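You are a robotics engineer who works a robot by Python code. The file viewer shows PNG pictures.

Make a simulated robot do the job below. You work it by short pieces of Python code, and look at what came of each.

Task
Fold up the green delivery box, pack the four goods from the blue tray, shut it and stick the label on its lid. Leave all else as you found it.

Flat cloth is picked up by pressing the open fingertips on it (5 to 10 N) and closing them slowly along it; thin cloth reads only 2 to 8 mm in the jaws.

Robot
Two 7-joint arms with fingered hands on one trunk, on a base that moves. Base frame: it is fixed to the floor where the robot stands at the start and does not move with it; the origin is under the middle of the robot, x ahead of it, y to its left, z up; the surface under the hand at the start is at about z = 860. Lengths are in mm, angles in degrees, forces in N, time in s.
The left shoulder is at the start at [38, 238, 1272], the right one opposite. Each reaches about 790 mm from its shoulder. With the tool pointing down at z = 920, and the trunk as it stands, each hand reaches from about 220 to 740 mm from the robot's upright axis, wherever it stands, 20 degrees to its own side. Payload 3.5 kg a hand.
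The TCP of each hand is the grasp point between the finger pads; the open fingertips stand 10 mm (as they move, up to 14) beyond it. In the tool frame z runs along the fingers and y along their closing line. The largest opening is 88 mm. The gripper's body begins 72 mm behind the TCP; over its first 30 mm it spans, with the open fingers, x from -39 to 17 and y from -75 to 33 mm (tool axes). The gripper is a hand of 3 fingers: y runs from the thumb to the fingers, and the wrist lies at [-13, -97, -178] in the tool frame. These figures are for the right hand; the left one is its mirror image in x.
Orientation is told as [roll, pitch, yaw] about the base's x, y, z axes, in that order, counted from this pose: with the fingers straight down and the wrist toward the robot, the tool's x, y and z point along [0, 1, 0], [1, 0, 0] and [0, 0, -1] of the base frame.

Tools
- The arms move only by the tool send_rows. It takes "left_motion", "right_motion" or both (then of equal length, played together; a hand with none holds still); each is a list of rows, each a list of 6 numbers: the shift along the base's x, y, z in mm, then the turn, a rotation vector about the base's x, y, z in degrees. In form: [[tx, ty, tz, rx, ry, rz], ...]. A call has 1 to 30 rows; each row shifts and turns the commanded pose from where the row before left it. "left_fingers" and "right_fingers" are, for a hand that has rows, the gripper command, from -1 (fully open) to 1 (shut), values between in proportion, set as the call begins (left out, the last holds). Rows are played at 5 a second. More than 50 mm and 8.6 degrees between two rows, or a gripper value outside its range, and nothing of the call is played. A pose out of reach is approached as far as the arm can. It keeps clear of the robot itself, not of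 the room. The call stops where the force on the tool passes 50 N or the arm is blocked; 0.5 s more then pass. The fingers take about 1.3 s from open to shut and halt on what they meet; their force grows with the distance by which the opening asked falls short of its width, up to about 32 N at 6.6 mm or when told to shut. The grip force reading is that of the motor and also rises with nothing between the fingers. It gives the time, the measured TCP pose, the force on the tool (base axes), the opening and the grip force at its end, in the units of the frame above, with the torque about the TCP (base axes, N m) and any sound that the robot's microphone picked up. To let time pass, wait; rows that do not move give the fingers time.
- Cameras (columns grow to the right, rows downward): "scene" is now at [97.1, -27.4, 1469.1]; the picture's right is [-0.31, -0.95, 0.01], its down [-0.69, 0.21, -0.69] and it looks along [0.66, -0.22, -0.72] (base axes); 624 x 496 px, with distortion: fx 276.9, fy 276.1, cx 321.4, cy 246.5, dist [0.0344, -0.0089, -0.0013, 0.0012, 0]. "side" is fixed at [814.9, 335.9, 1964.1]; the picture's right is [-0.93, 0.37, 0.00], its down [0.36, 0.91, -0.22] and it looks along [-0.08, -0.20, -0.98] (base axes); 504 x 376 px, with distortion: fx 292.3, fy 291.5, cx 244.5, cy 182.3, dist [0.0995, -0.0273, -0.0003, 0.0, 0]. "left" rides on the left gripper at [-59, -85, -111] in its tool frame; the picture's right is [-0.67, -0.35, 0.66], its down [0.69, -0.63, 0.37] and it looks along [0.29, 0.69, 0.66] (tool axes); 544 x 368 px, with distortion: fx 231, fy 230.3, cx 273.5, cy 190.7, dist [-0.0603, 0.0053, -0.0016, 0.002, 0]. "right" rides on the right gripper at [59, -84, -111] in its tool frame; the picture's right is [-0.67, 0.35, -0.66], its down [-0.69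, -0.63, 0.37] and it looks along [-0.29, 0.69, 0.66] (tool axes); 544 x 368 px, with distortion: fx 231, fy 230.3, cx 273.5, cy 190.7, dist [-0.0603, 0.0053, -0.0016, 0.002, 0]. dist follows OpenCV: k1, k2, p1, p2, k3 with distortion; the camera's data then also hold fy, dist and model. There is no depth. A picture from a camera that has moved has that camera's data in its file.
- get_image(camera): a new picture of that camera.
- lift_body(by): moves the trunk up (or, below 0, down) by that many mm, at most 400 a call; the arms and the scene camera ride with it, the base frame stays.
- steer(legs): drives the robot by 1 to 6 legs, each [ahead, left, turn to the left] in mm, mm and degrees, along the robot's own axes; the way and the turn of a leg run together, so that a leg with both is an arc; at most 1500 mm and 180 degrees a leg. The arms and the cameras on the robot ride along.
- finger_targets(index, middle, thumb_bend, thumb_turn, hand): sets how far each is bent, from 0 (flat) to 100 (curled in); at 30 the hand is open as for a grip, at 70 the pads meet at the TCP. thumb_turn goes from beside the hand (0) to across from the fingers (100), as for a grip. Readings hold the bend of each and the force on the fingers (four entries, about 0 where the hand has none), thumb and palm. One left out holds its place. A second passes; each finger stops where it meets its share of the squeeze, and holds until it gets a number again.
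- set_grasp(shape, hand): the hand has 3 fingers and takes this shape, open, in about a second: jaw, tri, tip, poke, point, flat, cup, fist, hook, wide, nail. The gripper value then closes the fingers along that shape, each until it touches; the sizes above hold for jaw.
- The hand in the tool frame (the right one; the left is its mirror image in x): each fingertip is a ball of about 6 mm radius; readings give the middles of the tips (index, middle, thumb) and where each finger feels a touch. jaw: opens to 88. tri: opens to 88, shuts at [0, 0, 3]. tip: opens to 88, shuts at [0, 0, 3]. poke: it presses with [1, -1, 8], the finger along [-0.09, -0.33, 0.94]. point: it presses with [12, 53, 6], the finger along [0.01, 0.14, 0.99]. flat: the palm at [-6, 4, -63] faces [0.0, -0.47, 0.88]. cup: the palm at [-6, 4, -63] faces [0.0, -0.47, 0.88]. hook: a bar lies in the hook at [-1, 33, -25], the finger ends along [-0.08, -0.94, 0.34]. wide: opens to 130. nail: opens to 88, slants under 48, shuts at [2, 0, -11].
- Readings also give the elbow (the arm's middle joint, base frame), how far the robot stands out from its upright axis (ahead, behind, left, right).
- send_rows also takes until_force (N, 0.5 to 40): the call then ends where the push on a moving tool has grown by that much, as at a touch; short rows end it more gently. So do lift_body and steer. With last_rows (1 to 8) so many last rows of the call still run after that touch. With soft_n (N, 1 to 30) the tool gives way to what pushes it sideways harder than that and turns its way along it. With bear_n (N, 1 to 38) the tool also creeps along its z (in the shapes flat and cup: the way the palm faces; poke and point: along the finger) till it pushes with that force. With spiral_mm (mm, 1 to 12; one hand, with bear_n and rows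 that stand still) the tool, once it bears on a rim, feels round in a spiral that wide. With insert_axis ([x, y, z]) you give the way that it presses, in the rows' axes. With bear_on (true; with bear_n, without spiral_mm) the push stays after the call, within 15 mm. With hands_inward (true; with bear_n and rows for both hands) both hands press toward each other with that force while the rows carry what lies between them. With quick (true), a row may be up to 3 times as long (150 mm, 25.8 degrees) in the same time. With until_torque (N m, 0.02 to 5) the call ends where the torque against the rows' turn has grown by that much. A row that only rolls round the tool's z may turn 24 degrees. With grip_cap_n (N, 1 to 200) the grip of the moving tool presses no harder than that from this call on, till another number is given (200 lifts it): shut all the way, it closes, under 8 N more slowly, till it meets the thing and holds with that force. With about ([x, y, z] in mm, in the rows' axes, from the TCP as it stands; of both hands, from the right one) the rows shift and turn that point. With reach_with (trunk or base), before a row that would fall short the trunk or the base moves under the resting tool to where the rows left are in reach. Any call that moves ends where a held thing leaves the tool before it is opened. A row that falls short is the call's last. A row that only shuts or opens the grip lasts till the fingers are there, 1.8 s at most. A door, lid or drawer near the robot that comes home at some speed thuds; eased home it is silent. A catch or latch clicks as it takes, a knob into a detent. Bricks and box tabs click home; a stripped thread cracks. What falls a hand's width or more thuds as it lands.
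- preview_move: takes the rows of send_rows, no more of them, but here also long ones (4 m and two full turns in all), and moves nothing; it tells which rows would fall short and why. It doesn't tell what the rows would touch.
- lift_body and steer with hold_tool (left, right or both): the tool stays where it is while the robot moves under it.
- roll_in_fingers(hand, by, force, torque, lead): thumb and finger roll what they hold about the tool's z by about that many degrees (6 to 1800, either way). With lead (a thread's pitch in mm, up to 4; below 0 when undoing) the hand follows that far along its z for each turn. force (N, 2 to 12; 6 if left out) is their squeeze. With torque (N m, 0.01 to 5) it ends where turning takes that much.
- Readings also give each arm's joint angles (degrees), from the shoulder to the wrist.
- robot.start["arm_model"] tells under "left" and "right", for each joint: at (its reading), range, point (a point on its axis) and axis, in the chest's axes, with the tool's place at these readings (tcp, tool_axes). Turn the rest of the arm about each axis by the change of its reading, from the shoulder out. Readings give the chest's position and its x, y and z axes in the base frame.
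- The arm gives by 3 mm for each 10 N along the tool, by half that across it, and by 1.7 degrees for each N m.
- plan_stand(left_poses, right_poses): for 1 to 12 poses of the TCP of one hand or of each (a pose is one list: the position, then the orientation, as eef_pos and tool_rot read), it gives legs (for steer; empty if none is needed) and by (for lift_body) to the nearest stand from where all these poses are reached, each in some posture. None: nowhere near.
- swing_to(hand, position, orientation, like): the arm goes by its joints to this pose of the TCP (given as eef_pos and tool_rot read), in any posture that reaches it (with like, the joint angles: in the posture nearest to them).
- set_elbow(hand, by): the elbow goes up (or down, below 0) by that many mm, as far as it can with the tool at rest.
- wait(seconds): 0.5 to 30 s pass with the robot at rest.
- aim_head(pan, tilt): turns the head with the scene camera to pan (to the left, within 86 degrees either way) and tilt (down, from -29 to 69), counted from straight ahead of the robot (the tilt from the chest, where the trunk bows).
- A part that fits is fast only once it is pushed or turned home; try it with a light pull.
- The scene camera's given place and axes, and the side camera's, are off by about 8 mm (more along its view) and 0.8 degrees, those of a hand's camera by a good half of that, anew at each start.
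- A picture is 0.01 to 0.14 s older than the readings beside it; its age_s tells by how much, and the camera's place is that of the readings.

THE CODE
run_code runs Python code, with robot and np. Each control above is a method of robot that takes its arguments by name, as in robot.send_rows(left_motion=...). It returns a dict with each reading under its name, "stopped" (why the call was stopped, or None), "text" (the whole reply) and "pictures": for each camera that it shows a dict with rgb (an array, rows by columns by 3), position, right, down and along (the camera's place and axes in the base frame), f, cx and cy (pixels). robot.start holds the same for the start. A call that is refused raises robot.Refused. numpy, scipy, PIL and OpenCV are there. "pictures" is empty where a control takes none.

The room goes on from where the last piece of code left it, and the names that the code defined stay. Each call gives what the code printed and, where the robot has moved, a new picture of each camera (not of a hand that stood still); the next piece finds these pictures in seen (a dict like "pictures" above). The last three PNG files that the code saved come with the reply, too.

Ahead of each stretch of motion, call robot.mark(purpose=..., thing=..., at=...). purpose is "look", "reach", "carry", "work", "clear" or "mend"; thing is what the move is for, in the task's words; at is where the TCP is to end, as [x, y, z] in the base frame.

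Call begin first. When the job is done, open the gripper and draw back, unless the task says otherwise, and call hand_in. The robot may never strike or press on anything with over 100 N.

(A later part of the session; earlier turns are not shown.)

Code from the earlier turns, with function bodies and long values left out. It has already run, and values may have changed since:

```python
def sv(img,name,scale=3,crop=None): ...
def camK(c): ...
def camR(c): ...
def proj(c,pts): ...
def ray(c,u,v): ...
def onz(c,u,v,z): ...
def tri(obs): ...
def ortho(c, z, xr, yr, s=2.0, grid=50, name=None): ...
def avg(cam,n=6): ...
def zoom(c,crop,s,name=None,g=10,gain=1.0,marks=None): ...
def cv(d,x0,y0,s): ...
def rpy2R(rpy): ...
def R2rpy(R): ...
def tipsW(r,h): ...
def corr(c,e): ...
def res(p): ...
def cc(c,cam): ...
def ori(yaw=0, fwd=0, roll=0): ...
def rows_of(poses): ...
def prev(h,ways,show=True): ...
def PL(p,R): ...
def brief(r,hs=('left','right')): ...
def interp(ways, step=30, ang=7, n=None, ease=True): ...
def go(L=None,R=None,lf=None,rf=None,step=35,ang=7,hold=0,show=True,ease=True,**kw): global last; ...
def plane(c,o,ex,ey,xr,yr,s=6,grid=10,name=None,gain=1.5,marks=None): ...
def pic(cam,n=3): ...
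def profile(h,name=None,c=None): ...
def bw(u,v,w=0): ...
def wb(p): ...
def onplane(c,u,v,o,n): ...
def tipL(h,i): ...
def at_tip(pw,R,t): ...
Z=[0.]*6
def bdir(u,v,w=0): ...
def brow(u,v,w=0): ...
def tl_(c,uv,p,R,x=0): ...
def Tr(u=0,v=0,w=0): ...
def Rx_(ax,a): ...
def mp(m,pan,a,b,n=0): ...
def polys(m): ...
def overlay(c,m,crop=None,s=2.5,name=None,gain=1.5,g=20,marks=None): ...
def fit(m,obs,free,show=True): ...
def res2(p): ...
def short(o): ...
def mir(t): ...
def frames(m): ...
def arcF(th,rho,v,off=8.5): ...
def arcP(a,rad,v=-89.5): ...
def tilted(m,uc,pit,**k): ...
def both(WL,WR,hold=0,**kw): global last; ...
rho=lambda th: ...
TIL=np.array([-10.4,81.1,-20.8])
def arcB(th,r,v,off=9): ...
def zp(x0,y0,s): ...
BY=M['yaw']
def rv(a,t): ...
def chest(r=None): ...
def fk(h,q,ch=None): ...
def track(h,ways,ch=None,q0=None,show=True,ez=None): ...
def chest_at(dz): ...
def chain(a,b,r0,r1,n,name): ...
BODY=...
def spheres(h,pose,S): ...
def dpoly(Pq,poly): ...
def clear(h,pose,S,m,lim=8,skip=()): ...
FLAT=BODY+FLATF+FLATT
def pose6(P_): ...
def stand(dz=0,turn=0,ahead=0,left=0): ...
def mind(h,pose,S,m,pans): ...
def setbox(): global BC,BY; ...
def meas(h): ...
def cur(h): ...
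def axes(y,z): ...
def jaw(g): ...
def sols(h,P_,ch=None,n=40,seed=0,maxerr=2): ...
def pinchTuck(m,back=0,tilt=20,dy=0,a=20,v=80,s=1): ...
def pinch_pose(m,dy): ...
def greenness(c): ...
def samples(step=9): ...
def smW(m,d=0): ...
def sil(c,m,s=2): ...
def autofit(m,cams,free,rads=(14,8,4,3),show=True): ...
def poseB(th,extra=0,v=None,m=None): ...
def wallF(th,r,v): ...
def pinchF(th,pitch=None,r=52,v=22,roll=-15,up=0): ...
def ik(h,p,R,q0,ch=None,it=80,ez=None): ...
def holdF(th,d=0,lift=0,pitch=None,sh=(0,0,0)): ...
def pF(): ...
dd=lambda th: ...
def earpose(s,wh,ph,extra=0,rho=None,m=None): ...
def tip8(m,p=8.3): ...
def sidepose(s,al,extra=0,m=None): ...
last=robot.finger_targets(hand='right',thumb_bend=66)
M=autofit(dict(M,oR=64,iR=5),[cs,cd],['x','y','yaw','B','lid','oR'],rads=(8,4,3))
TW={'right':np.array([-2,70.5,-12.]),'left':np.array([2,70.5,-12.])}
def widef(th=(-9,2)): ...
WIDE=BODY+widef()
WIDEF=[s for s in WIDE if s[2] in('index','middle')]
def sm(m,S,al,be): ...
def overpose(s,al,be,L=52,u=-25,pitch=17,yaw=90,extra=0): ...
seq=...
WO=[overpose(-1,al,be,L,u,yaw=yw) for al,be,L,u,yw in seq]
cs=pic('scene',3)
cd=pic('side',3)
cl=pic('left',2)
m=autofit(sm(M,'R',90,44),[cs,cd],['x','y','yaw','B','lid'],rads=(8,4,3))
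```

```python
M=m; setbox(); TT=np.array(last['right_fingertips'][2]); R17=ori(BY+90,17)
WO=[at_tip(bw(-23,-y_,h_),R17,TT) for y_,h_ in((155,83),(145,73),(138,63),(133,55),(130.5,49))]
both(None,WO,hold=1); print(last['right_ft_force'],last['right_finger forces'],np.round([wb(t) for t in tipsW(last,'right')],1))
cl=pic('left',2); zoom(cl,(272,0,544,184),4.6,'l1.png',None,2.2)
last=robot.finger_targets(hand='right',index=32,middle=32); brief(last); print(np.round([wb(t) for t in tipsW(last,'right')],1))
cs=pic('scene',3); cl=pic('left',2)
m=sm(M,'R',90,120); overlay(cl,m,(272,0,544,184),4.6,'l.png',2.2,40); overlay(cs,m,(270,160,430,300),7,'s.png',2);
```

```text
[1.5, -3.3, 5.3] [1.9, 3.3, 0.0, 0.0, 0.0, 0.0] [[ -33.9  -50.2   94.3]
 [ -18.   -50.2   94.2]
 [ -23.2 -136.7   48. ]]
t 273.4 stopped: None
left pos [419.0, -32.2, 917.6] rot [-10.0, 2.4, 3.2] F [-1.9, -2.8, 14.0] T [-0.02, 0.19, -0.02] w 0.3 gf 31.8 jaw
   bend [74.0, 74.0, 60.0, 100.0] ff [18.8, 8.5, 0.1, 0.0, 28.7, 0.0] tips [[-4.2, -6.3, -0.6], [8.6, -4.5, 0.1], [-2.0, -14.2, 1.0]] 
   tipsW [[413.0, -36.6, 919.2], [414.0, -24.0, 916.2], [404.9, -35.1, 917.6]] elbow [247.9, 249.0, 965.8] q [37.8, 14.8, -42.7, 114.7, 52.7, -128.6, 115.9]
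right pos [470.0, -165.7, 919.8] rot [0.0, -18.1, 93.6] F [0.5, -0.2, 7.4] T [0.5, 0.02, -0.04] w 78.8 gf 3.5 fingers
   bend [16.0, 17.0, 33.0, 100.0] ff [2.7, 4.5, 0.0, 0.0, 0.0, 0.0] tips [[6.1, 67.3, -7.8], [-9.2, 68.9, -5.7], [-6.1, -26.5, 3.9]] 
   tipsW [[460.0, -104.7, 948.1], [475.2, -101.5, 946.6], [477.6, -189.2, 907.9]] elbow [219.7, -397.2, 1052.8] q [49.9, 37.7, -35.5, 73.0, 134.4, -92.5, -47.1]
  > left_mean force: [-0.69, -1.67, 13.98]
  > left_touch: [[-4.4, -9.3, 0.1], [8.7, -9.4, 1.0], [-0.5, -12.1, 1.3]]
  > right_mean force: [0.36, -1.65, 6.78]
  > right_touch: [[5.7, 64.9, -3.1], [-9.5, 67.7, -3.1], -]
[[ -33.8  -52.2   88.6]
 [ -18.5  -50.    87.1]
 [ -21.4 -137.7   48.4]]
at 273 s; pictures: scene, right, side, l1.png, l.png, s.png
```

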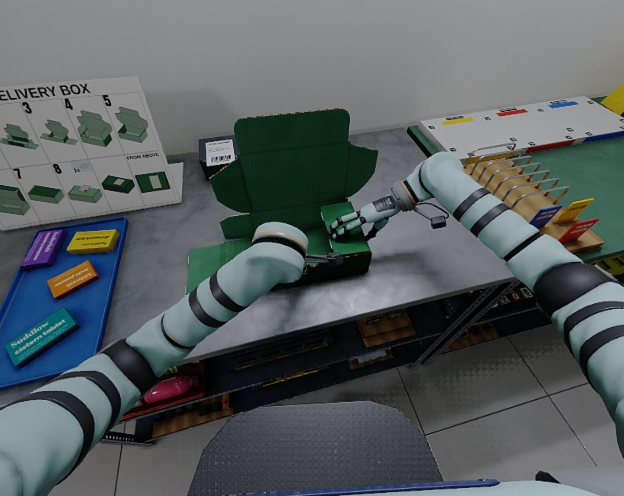

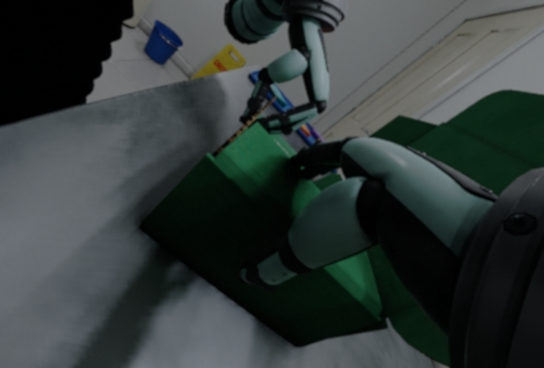

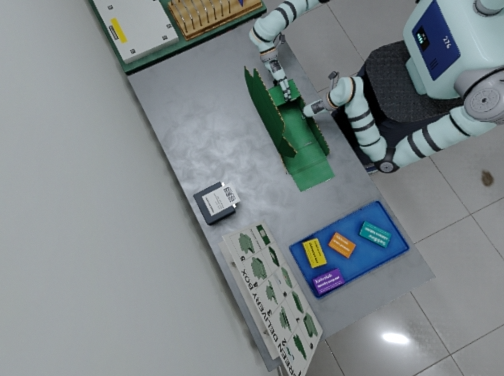

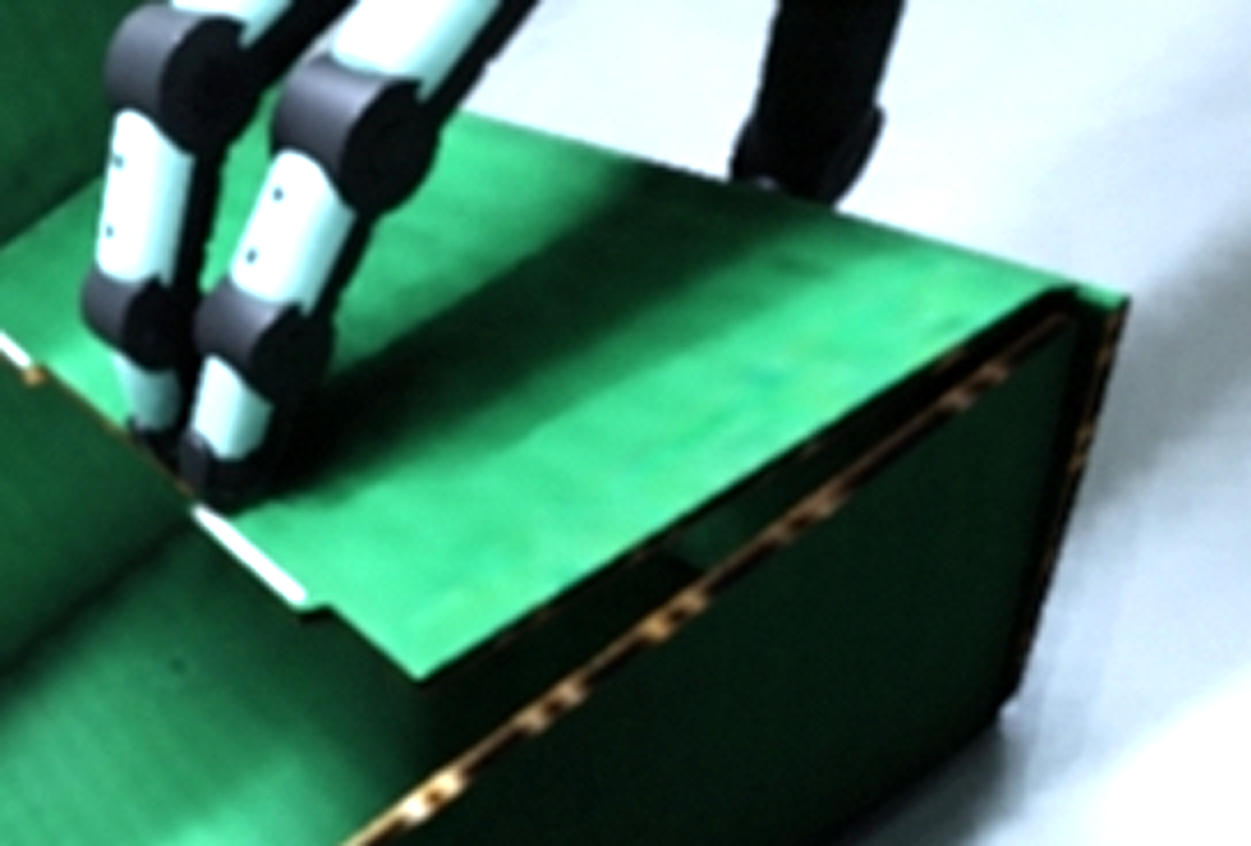

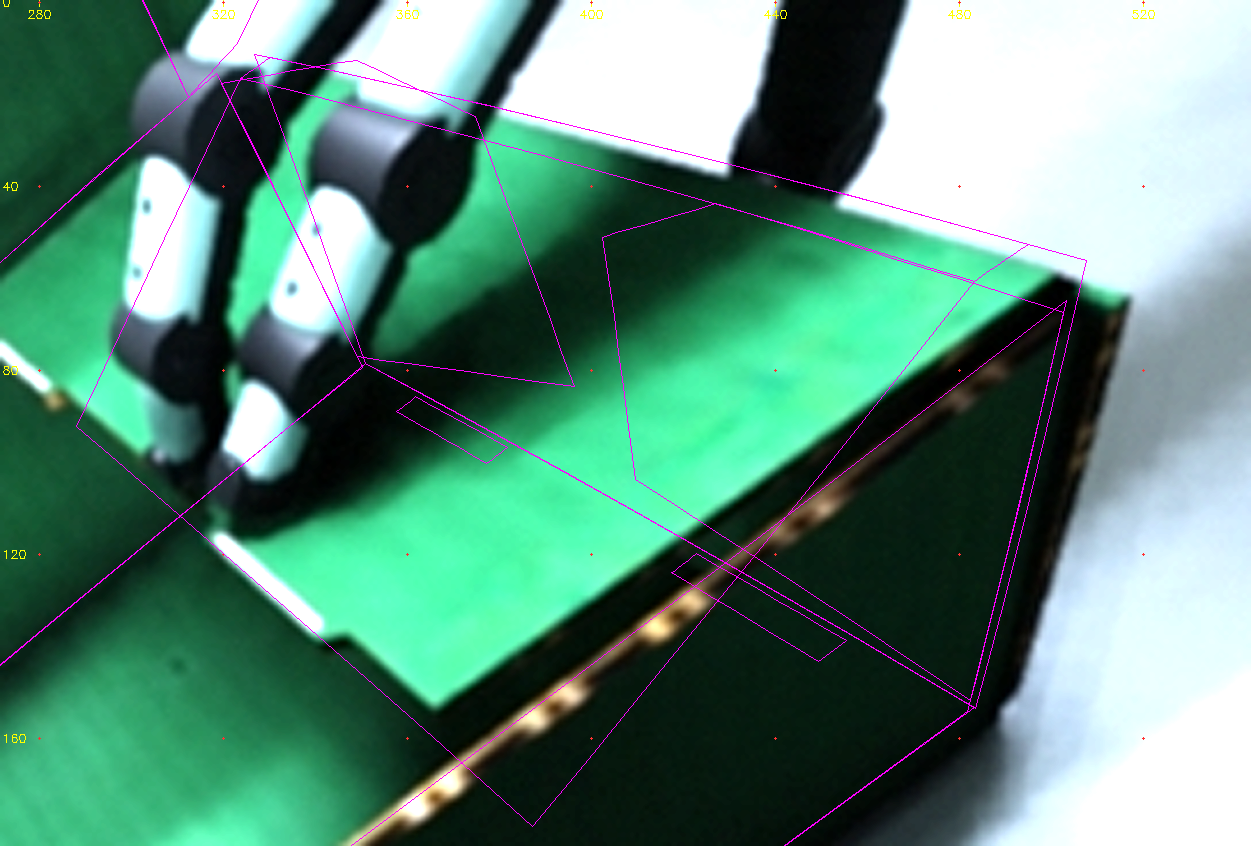

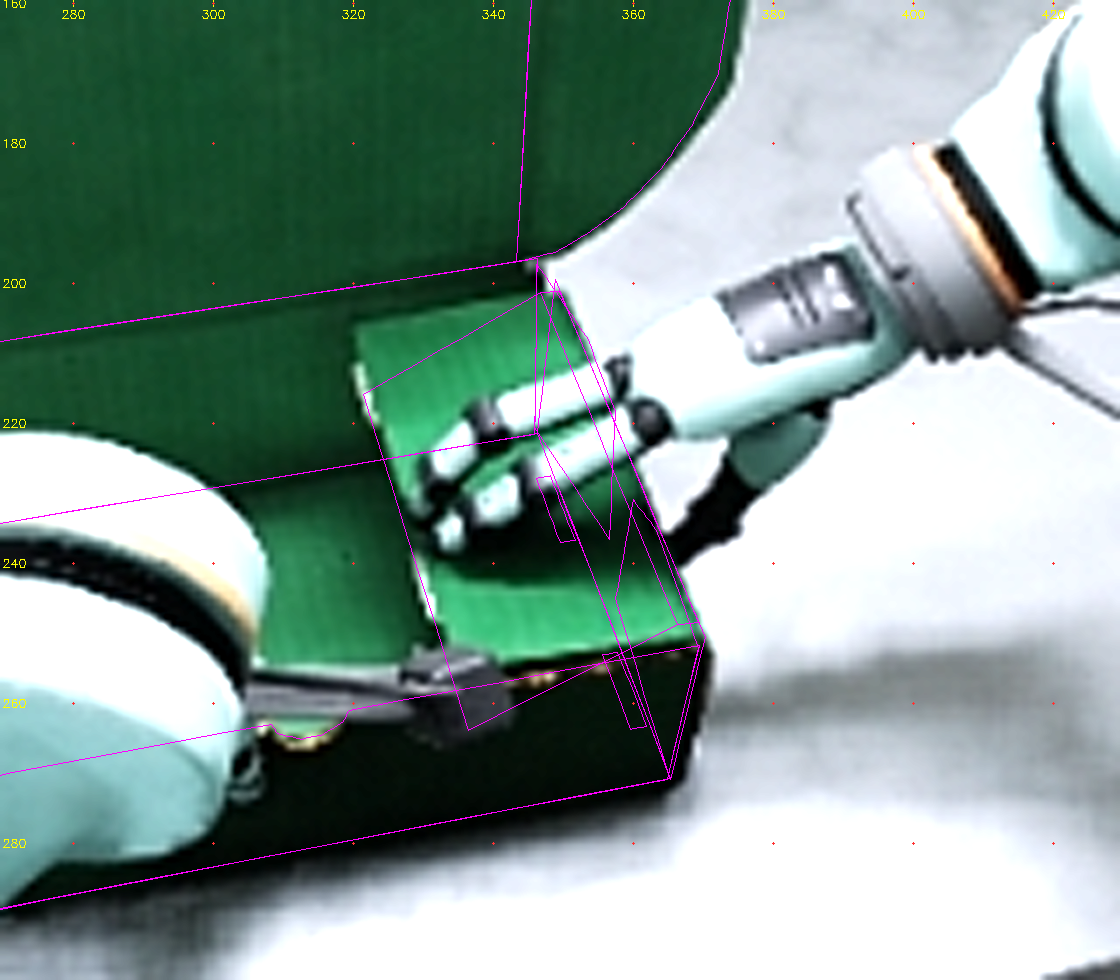

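```python
cr=pic('right',4); cd=pic('side',4); cl=pic('left',4)
zoom(cr,(130,90,400,360),4.2,'r.png',20,2.6); zoom(cd,(245,55,325,125),13,'d.png',10,1.6); zoom(cl,(200,0,544,230),3.7,'l.png',20,2.6);
```

```text
at 273 s; pictures: r.png, d.png, l.png
```

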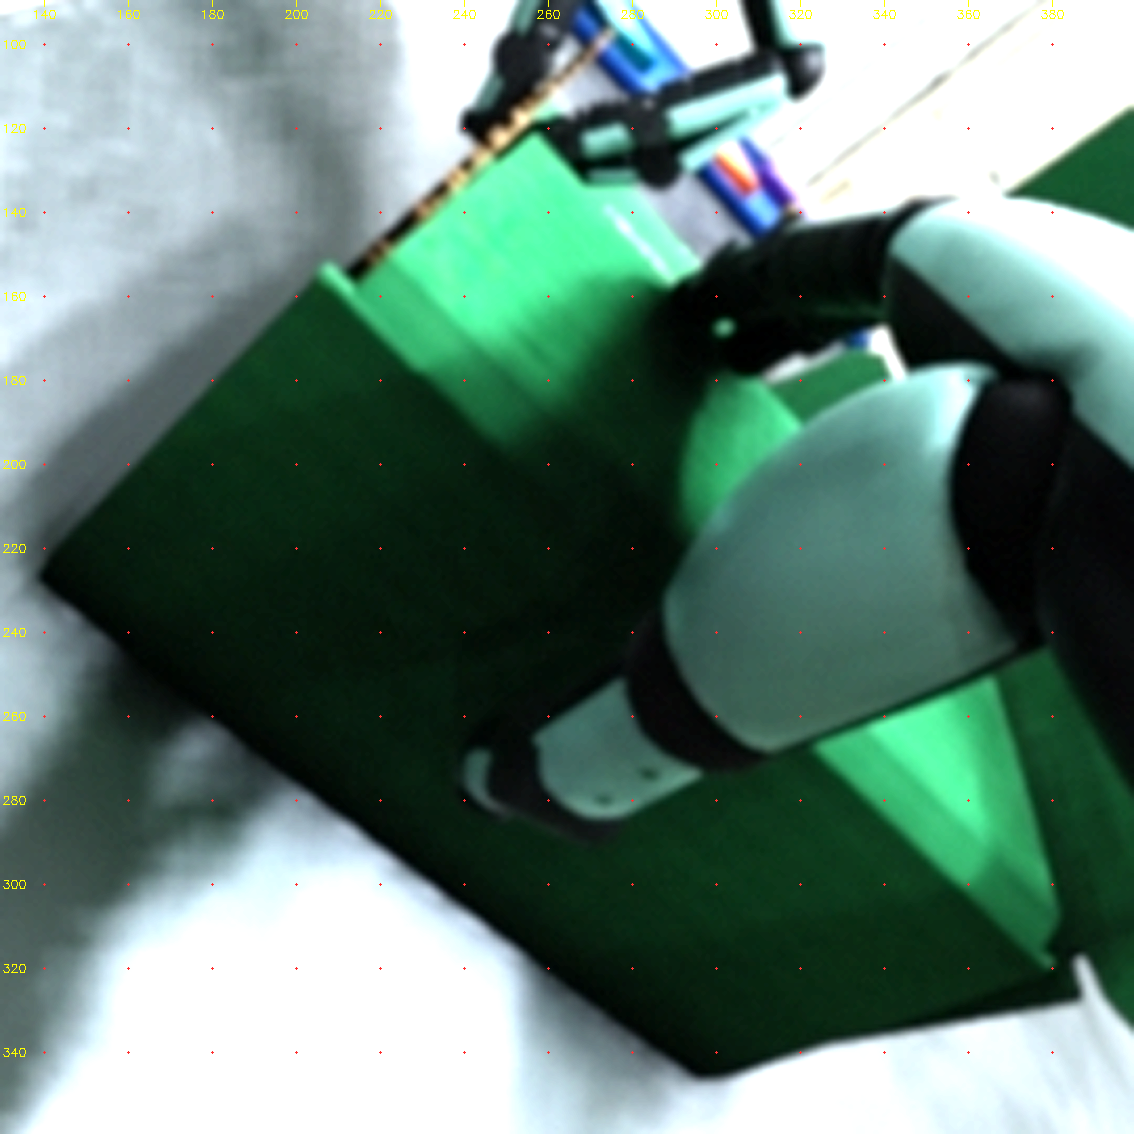

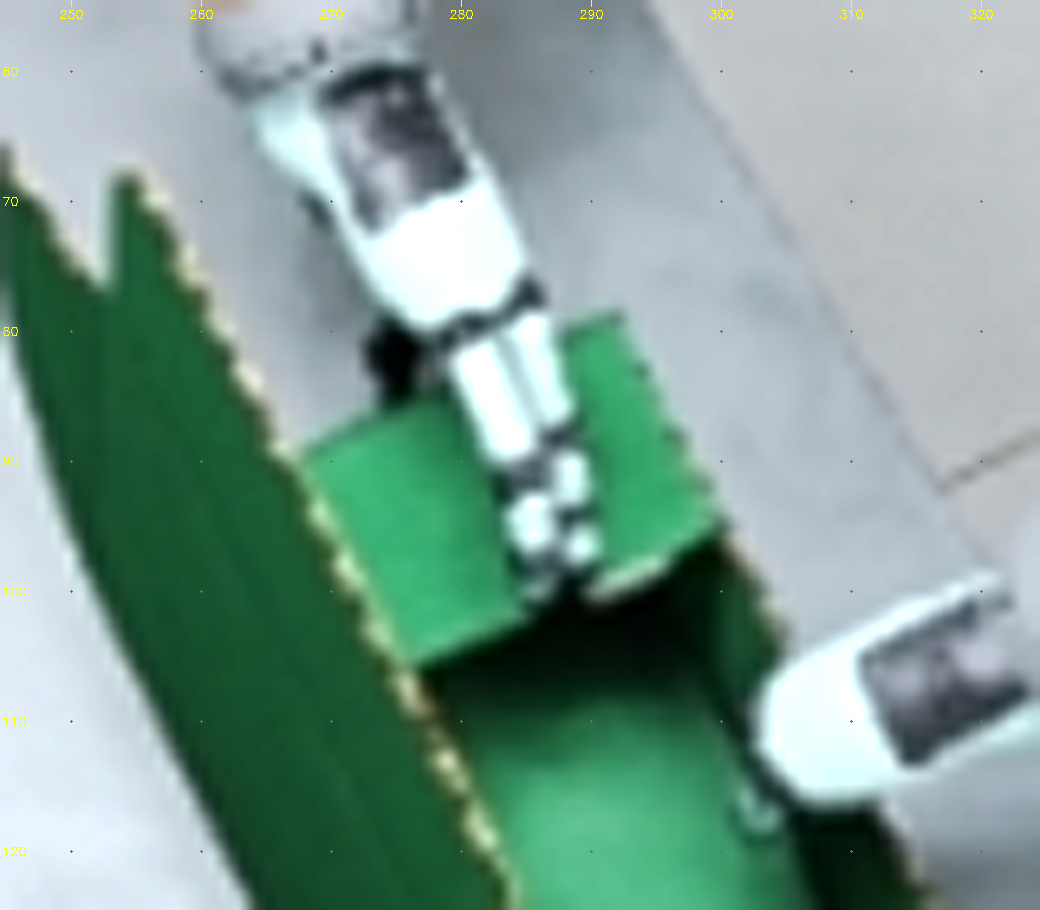

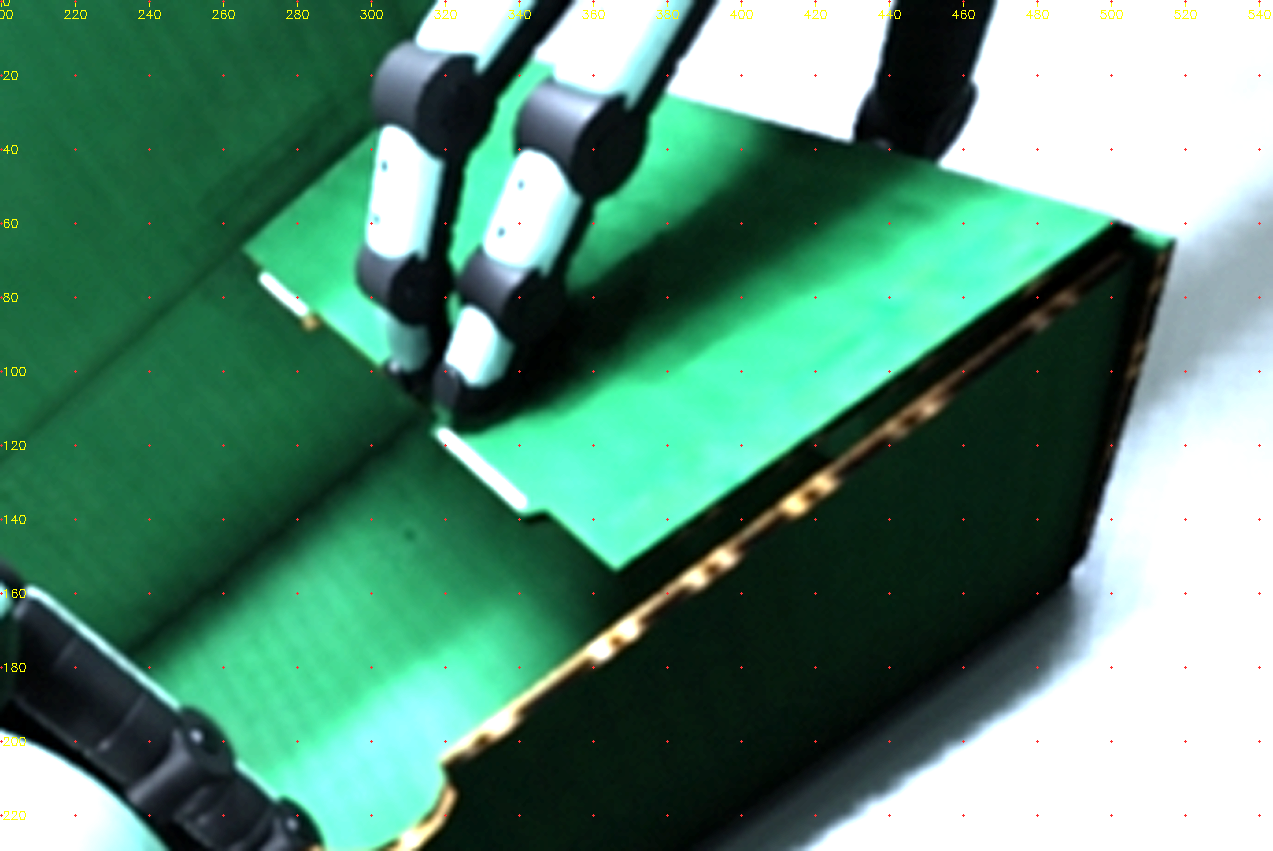

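```python
r_=zp(130,90,4.2); l=zp(200,0,3.7); b=zp(245,55,13); a=zp(270,160,7)
for nm,o in dict(innerFrontFree=[(cr,*r_(540,128)),(cl,*l(620,570)),(cd,*b(715,520))],outerTopFront=[(cr,*r_(322,268)),(cl,*l(1175,241))],outerBotFront=[(cr,*r_(40,575)),(cl,*l(1085,560))],
                 innerBackFree=[(cl,*l(243,247)),(cs,*a(355,325))],innerHingeFront=[(cr,*r_(383,266)),(cl,*l(1105,226))]).items():
    X,e=tri(o); print(nm,np.round(wb(X),1),np.round(e,1))
print('outerTopBack',np.round(wb(onplane(cr,*r_(1052,965),bw(0,-124,0),bdir(0,1,0))),1),'outerBotBack',np.round(wb(onplane(cr,*r_(700,1078),bw(0,-124,0),bdir(0,1,0))),1),'backwall top',np.round(wb(onplane(cr,*r_(1085,998),bw(0,-121,0),bdir(0,1,0))),1))
for uv in [(1120,255),(820,487),(450,760)]: print('front top',np.round(wb(onplane(cl,*l(*uv),bw(0,0,76),np.array([0,0,1.]))),1))
m=autofit(sm(M,'R',90,88),[cs,cd],['B','lid'],rads=(8,4,3))
```

```text
innerFrontFree [-76.8 -45.1  85.7] [1.4 1.5 2.2]
outerTopFront [ -85.  -122.2   77.7] [0.9 0.9]
outerBotFront [ -83.5 -125.5    4.2] [0.8 0.8]
innerBackFree [ 69.4 -46.1  85.7] [0.9 0.9]
innerHingeFront [ -79.7 -117.3   81.4] [1.2 1.2]
outerTopBack [  78.8 -124.    78.5] outerBotBack [  78.  -124.     0.2] backwall top [  95.6 -121.    76.4]
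front top [ -79.6 -119.5   76. ]
front top [-79.8 -71.8  76. ]
front top [-79.2 -10.8  76. ]
{'B': 80.8, 'lid': 8.9} n 531 med 0.87
at 273 s; pictures: none, as the robot has not moved
```

```python
M.update(x=M['x']-3.0,y=M['y']-0.2,B=80); setbox(); print(pF())
robot.mark(purpose='work',thing='front wall of the green delivery box (hold it clear of the inner wall)',at=[float(x) for x in meas('left')[0]+bdir(-3.5,0,0)])
last=robot.send_rows(left_motion=[brow(-1.8,0,0),brow(-1.8,0,0)]+[Z]*2,bear_n=14,insert_axis=[0,0,-1],bear_on=True); brief(last); print(pF(),np.round([wb(t) for t in tipsW(last,'right')],1))
cl=pic('left',3); cs=pic('scene',3); cd=pic('side',3); zoom(cl,(200,0,544,230),3.7,'l.png',20,2.6)
m=autofit(sm(M,'R',90,88),[cs,cd],['B','lid'],rads=(8,4,3))
```

```text
(array([-77.3,  21.7,  58.3]), np.float64(56.4), np.float64(92.4), array([-0.9, -9.9,  0.3]))
t 274.8 stopped: None
left pos [414.9, -31.9, 917.0] rot [-9.8, 2.3, 3.4] F [3.1, -2.3, 11.6] T [-0.01, 0.11, -0.01] w 0.3 gf 31.9 jaw
   bend [73.0, 74.0, 60.0, 100.0] ff [19.5, 10.5, 0.0, 0.0, 27.4, 0.0] tips [[-4.2, -6.3, -0.6], [8.6, -4.5, 0.1], [-2.0, -14.2, 1.0]] 
   tipsW [[408.9, -36.3, 918.6], [409.8, -23.7, 915.6], [400.8, -34.9, 916.9]] elbow [243.5, 249.8, 962.0] q [37.3, 14.4, -42.8, 115.4, 52.5, -129.6, 116.3]
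right pos [470.2, -165.5, 919.6] rot [0.1, -18.1, 93.7] F [0.5, -0.9, 6.9] T [0.46, -0.02, -0.02] w 78.5 gf 2.8 fingers
   bend [15.0, 18.0, 33.0, 100.0] ff [2.5, 4.3, 0.0, 0.0, 0.0, 0.1] tips [[4.6, 65.8, -7.1], [-8.6, 68.0, -5.8], [-6.1, -26.5, 3.9]] 
   tipsW [[461.7, -105.6, 946.8], [474.7, -102.2, 946.2], [477.8, -189.0, 907.6]] elbow [219.7, -397.2, 1052.8] q [49.9, 37.7, -35.5, 73.1, 134.4, -92.5, -47.1]
  > left_mean force: [2.44, -2.29, 13.17]
  > left_touch: [[-3.8, -8.7, 0.4], [8.3, -8.1, 1.4], [-1.4, -11.4, 1.3]]
  > right_mean force: [0.18, -0.34, 7.12]
  > right_touch: [[5.3, 64.8, -2.8], [-8.9, 66.4, -1.9], -]
  > left joints allow a turn about the tool's z of: [320.0, -30.0]
(array([-81.4,  22.2,  57.7]), np.float64(55.8), np.float64(88.3), array([-0.9, -9.9,  0.3])) [[ -29.2  -53.3   87.3]
 [ -16.   -50.7   86.7]
 [ -18.2 -137.5   48.1]]
{'B': 78.6, 'lid': 10.7} n 524 med 0.62
at 275 s; pictures: scene, side, l.png
```

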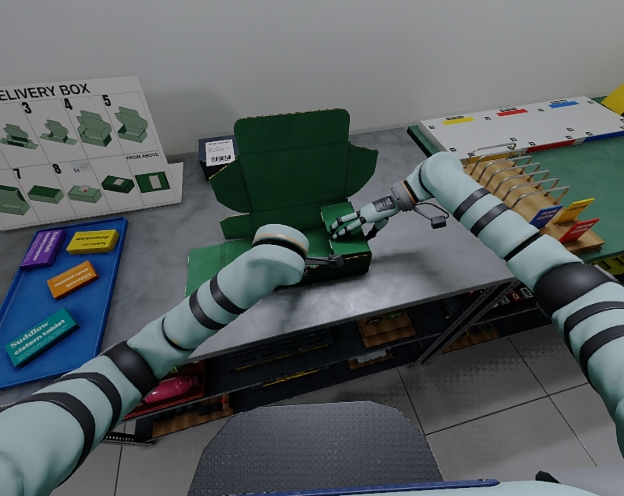

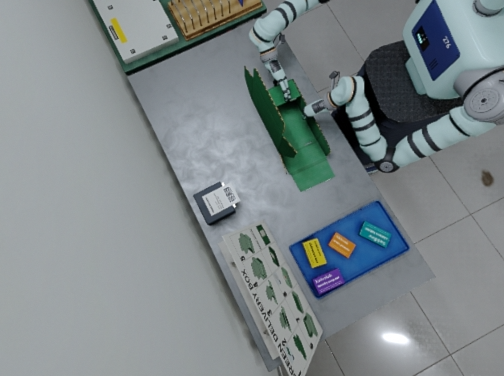

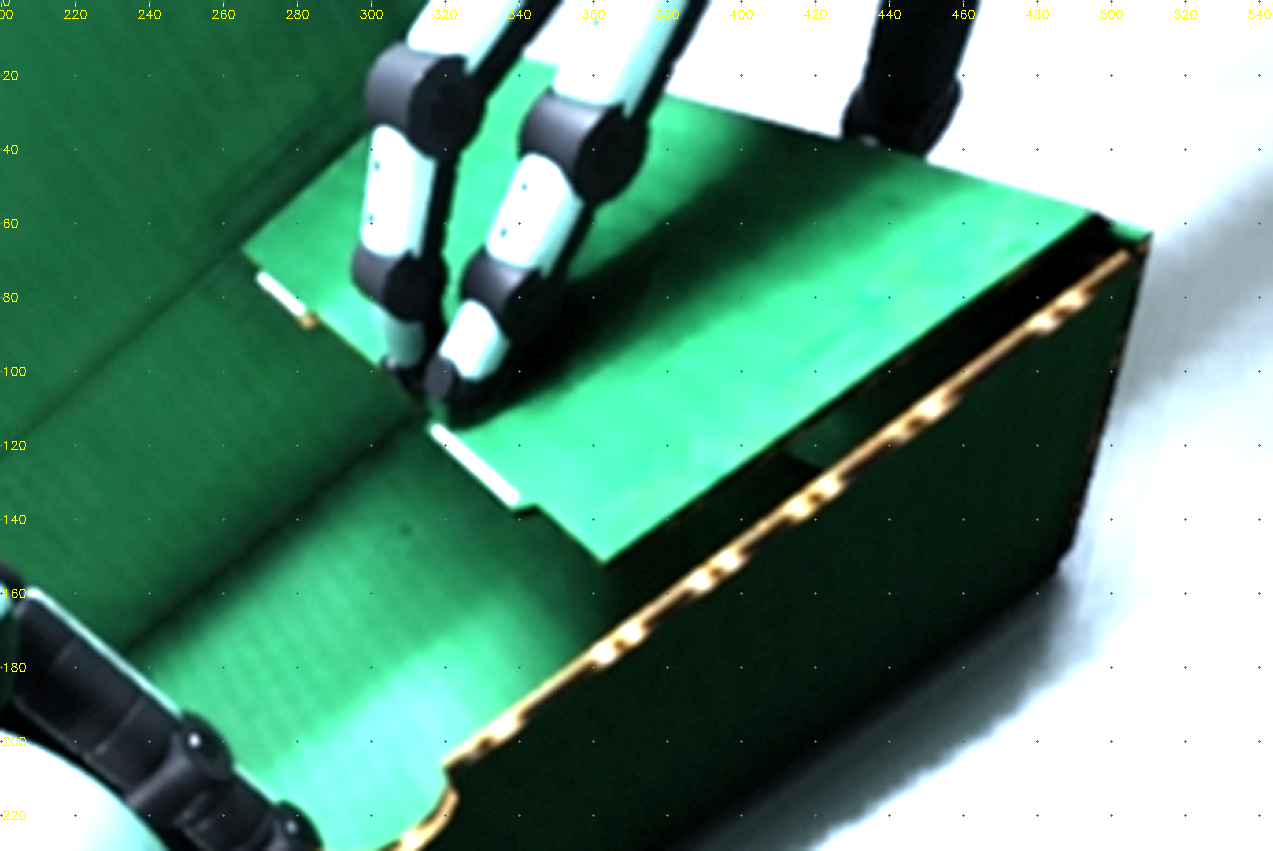

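```python
for i in range(2):
    last=robot.wait(seconds=1.5); cs=pic('scene',3); cd=pic('side',3)
    print(last['right_ft_force'],last['right_finger forces'],last['right_bend'],np.round([wb(t) for t in tipsW(last,'right')],1).tolist())
    m=autofit(sm(dict(M,lid=10),'R',90,88),[cs,cd],['B'],rads=(6,3))
zoom(cs,(200,90,420,300),5,'s.png',20,2.6);
```

```text
[1.8, 0.8, 7.0] [1.8, 4.8, 0.0, 0.0, 0.0, 0.0] [16.0, 18.0, 33.0, 100.0] [[-30.4, -51.7, 87.9], [-15.3, -51.7, 87.4], [-18.0, -137.0, 49.0]]
{'B': 79.1} n 522 med 0.62
[0.1, 1.1, 6.9] [1.8, 4.7, 0.0, 0.1, 0.0, 0.1] [16.0, 18.0, 34.0, 100.0] [[-30.0, -52.2, 87.2], [-15.2, -51.6, 87.3], [-18.0, -136.9, 48.9]]
{'B': 79.1} n 523 med 0.62
at 278 s; pictures: scene, side, s.png
```

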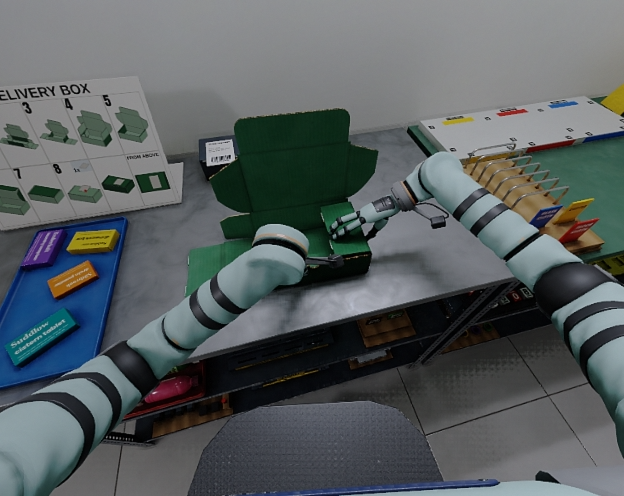

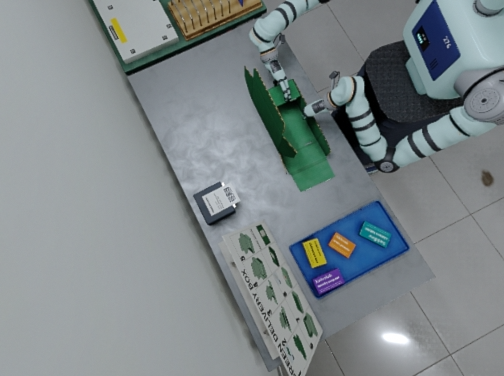

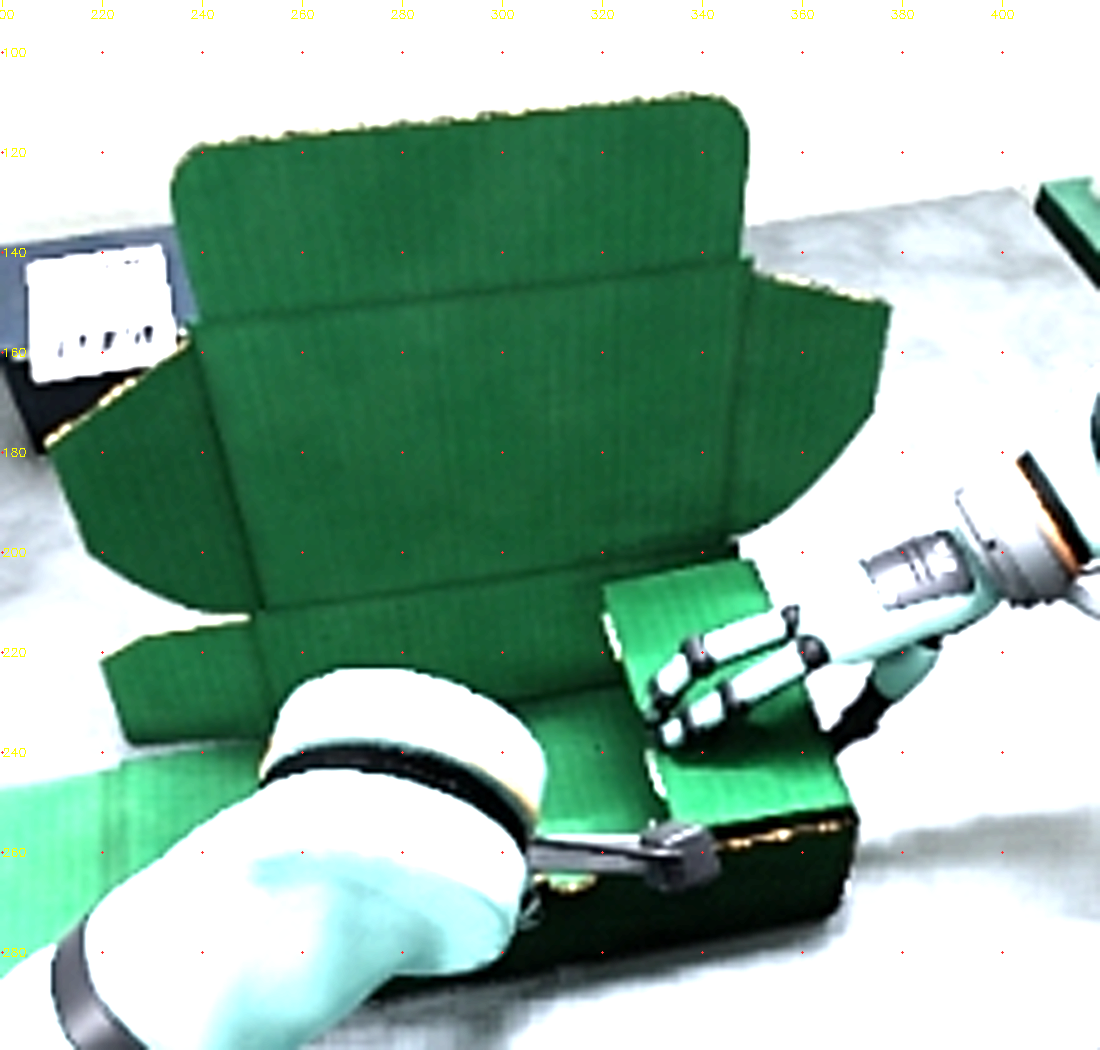

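```python
robot.mark(purpose='work',thing='right inner wall of the green delivery box',at=[float(x) for x in meas('right')[0]+bdir(0,-4,-15)])
last=robot.send_rows(right_motion=[brow(0,-0.6,-3)]*5,until_force=7); brief(last); print(np.round([wb(t) for t in tipsW(last,'right')],1))
cs=pic('scene',3); cd=pic('side',3); cl=pic('left',3)
m=autofit(sm(dict(M,lid=10),'R',90,95),[cs,cd],['B'],rads=(6,3)); zoom(cl,(200,0,544,230),3.7,'l.png',20,2.6);
```

```text
t 279.3 stopped: stopped in row 5 (right hand): the force on the tool changed by as much as was asked; the commanded pose now lies on the row's line, as far along as the tool got
left pos [414.5, -31.9, 916.7] rot [-10.0, 2.3, 3.3] F [0.0, -3.0, 13.9] T [0.02, 0.09, -0.01] w 0.3 gf 32.2 jaw
   bend [74.0, 74.0, 60.0, 100.0] ff [20.4, 9.5, 0.0, 0.0, 29.7, 0.0] tips [[-4.2, -6.3, -0.6], [8.6, -4.5, 0.1], [-2.0, -14.2, 1.0]] 
   tipsW [[408.5, -36.3, 918.3], [409.5, -23.7, 915.3], [400.4, -34.9, 916.6]] elbow [243.6, 248.0, 961.9] q [37.3, 14.4, -42.9, 115.2, 52.5, -129.4, 116.3]
right pos [469.8, -165.1, 915.9] rot [-0.2, -19.6, 93.6] F [-0.1, 1.9, 6.3] T [0.3, -0.01, -0.03] w 77.8 gf 3.5 fingers
   bend [16.0, 19.0, 33.0, 100.0] ff [1.7, 4.5, 0.1, 0.0, 0.1, 0.0] tips [[5.8, 65.9, -6.3], [-8.4, 65.7, -5.8], [-6.1, -26.5, 3.9]] 
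   tipsW [[460.2, -105.6, 943.9], [474.4, -104.8, 943.4], [477.4, -188.3, 903.4]] elbow [215.7, -396.4, 1049.8] q [49.1, 37.0, -34.7, 71.9, 135.1, -92.6, -48.8]
  > left_touch: [[-3.7, -9.8, 0.9], [9.4, -8.9, 0.3], [-0.8, -12.2, 1.2]]
  > right_touch: [[6.3, 64.4, -2.4], [-7.9, 65.1, -2.0], -]
  > right joints allow a turn about the tool's z of: [160.0, -190.0]
  > stopped in row 5 (right hand): the force on the tool changed by as much as was asked; the commanded pose now lies on the row's line, as far along as the tool got
[[ -30.7  -53.2   84.4]
 [ -16.5  -53.2   83.9]
 [ -18.6 -136.8   43.9]]
{'B': 79.5} n 518 med 0.62
at 279 s; pictures: scene, right, side, l.png
```

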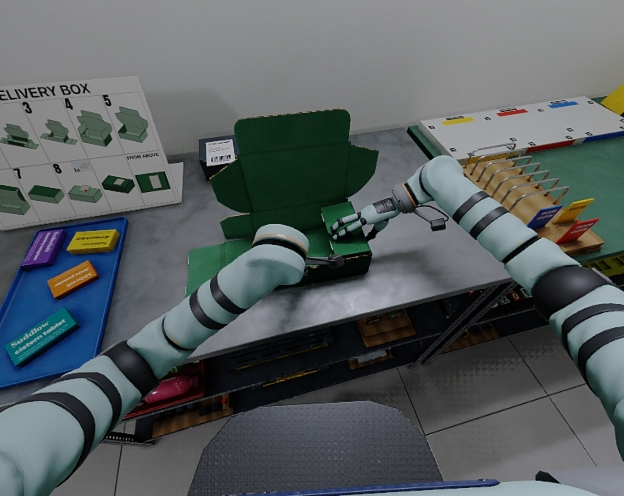

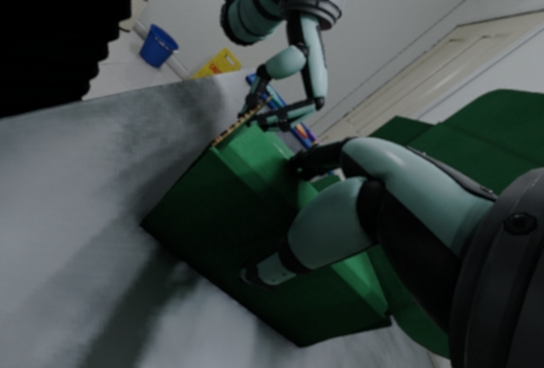

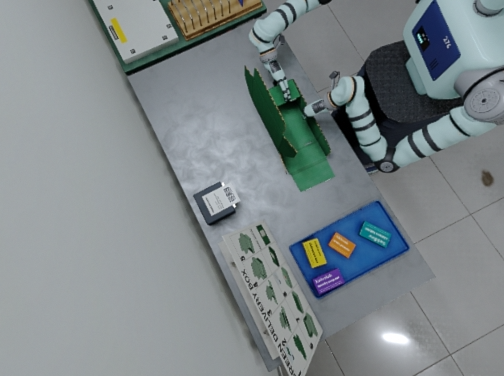

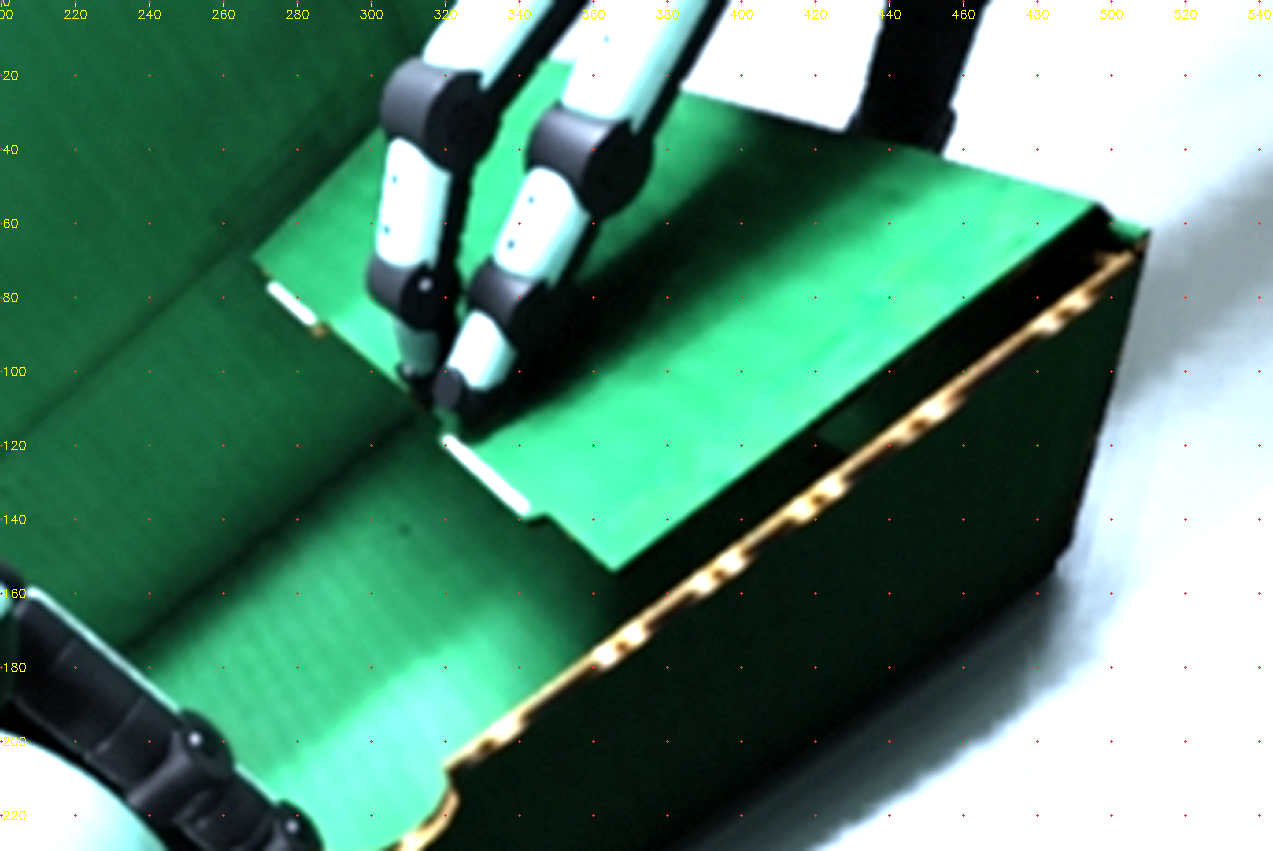

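```python
def poseB2(th,extra=0,v=62,r=150):
    R=ori(BY-90,20,8); m=dict(M,B=th)
    for off in np.arange(60,-20,-0.5):
        P_=at_tip(arcB(th,r,62,off),R,TIL)
        if mind('left',P_,FLAT,m,('lid','wL','B'))<=0: break
    return at_tip(arcB(th,r,v,off+extra),R,TIL)
M.update(B=79.5,lid=10,eBL=-6,F=88); M=sm(M,'R',90,88)
robot.mark(purpose='reach',thing='back wall of the green delivery box (to pull it upright)',at=[float(x) for x in poseB2(79.5,6)[0]])
last=robot.send_rows(right_motion=[brow(0,0.5,2.5),Z]); print(last['right_ft_force'])
pc,Rc=cur('left')
last=robot.send_rows(left_motion=[[0,0,3.5,0,0,0],Z,Z],left_fingers=-0.2); print(last['left_fingertips'])
pc,Rc=cur('left')
W=[(pc+bdir(-3,4,48),Rc),(bw(-60,150,150),ori(BY-45,10,-5)),(bw(10,255,115),ori(BY-78,16,4))]
print([clear('left',P_,BODY+jaw(34),M,15) for P_ in interp([(pc,Rc)]+W,30,10,ease=False)])
go(L=W,step=40,ang=8,show=False); brief(last)
cs=pic('scene',3); cd=pic('side',3); cr=pic('right',3)
m=autofit(dict(M,F=82),[cs,cd],['x','y','yaw','B','F'],rads=(6,3)); overlay(cs,m,(200,90,420,300),5,'s.png',2.6); zoom(cr,(130,90,400,360),4.2,'r.png',20,2.6);
```

```text
[1.0, 2.2, 5.2]
[[-4.8, 31.9, 3.8], [9.6, 32.1, 3.3], [-0.1, -35.3, 2.9]]
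[{'thumb-F': 15}, {}, {}, {}, {}, {}, {}, {}, {}, {}, {}, {}]
t 285.7 stopped: None
left pos [481.7, 202.5, 972.8] rot [3.9, -16.3, -75.3] F [0.0, 0.6, 0.1] T [-0.02, -0.01, 0.0] w 52.9 gf 0.2 jaw
   bend [46.0, 46.0, 46.0, 99.0] ff [0.0, 0.1, 0.0, 0.0, 0.0, 0.0] tips [[-4.8, 31.9, 3.8], [9.6, 32.1, 3.3], [0.1, -32.7, 2.3]] 
   tipsW [[485.4, 170.6, 977.8], [499.2, 174.5, 979.3], [474.1, 232.3, 961.4]] elbow [194.4, 435.0, 1014.9] q [22.6, 47.7, -1.4, 104.0, 115.2, -88.9, -21.0]
right pos [471.0, -163.9, 918.1] rot [0.0, -19.2, 93.6] F [0.5, 1.8, 4.7] T [0.27, -0.01, 0.03] w 75.7 gf 2.7 fingers
   bend [18.0, 21.0, 38.0, 100.0] ff [1.4, 3.7, 0.0, 0.0, 0.1, 0.0] tips [[6.7, 64.2, -5.0], [-7.6, 64.6, -4.0], [-6.1, -26.5, 3.9]] 
   tipsW [[460.6, -105.5, 943.9], [474.8, -103.8, 943.1], [478.6, -187.2, 905.7]] elbow [219.7, -394.6, 1048.8] q [49.2, 37.4, -34.7, 72.9, 134.9, -92.4, -48.1]
  > right_touch: [[6.3, 62.1, -1.0], [-7.8, 62.9, 0.2], -]
  > left joints allow a turn about the tool's z of: [220.0, -120.0]
{'x': 488.6, 'y': -50.7, 'yaw': 3.3, 'B': 80.2, 'F': 87.1} n 596 med 0.77
at 286 s; pictures: scene, left, side, s.png, r.png
```

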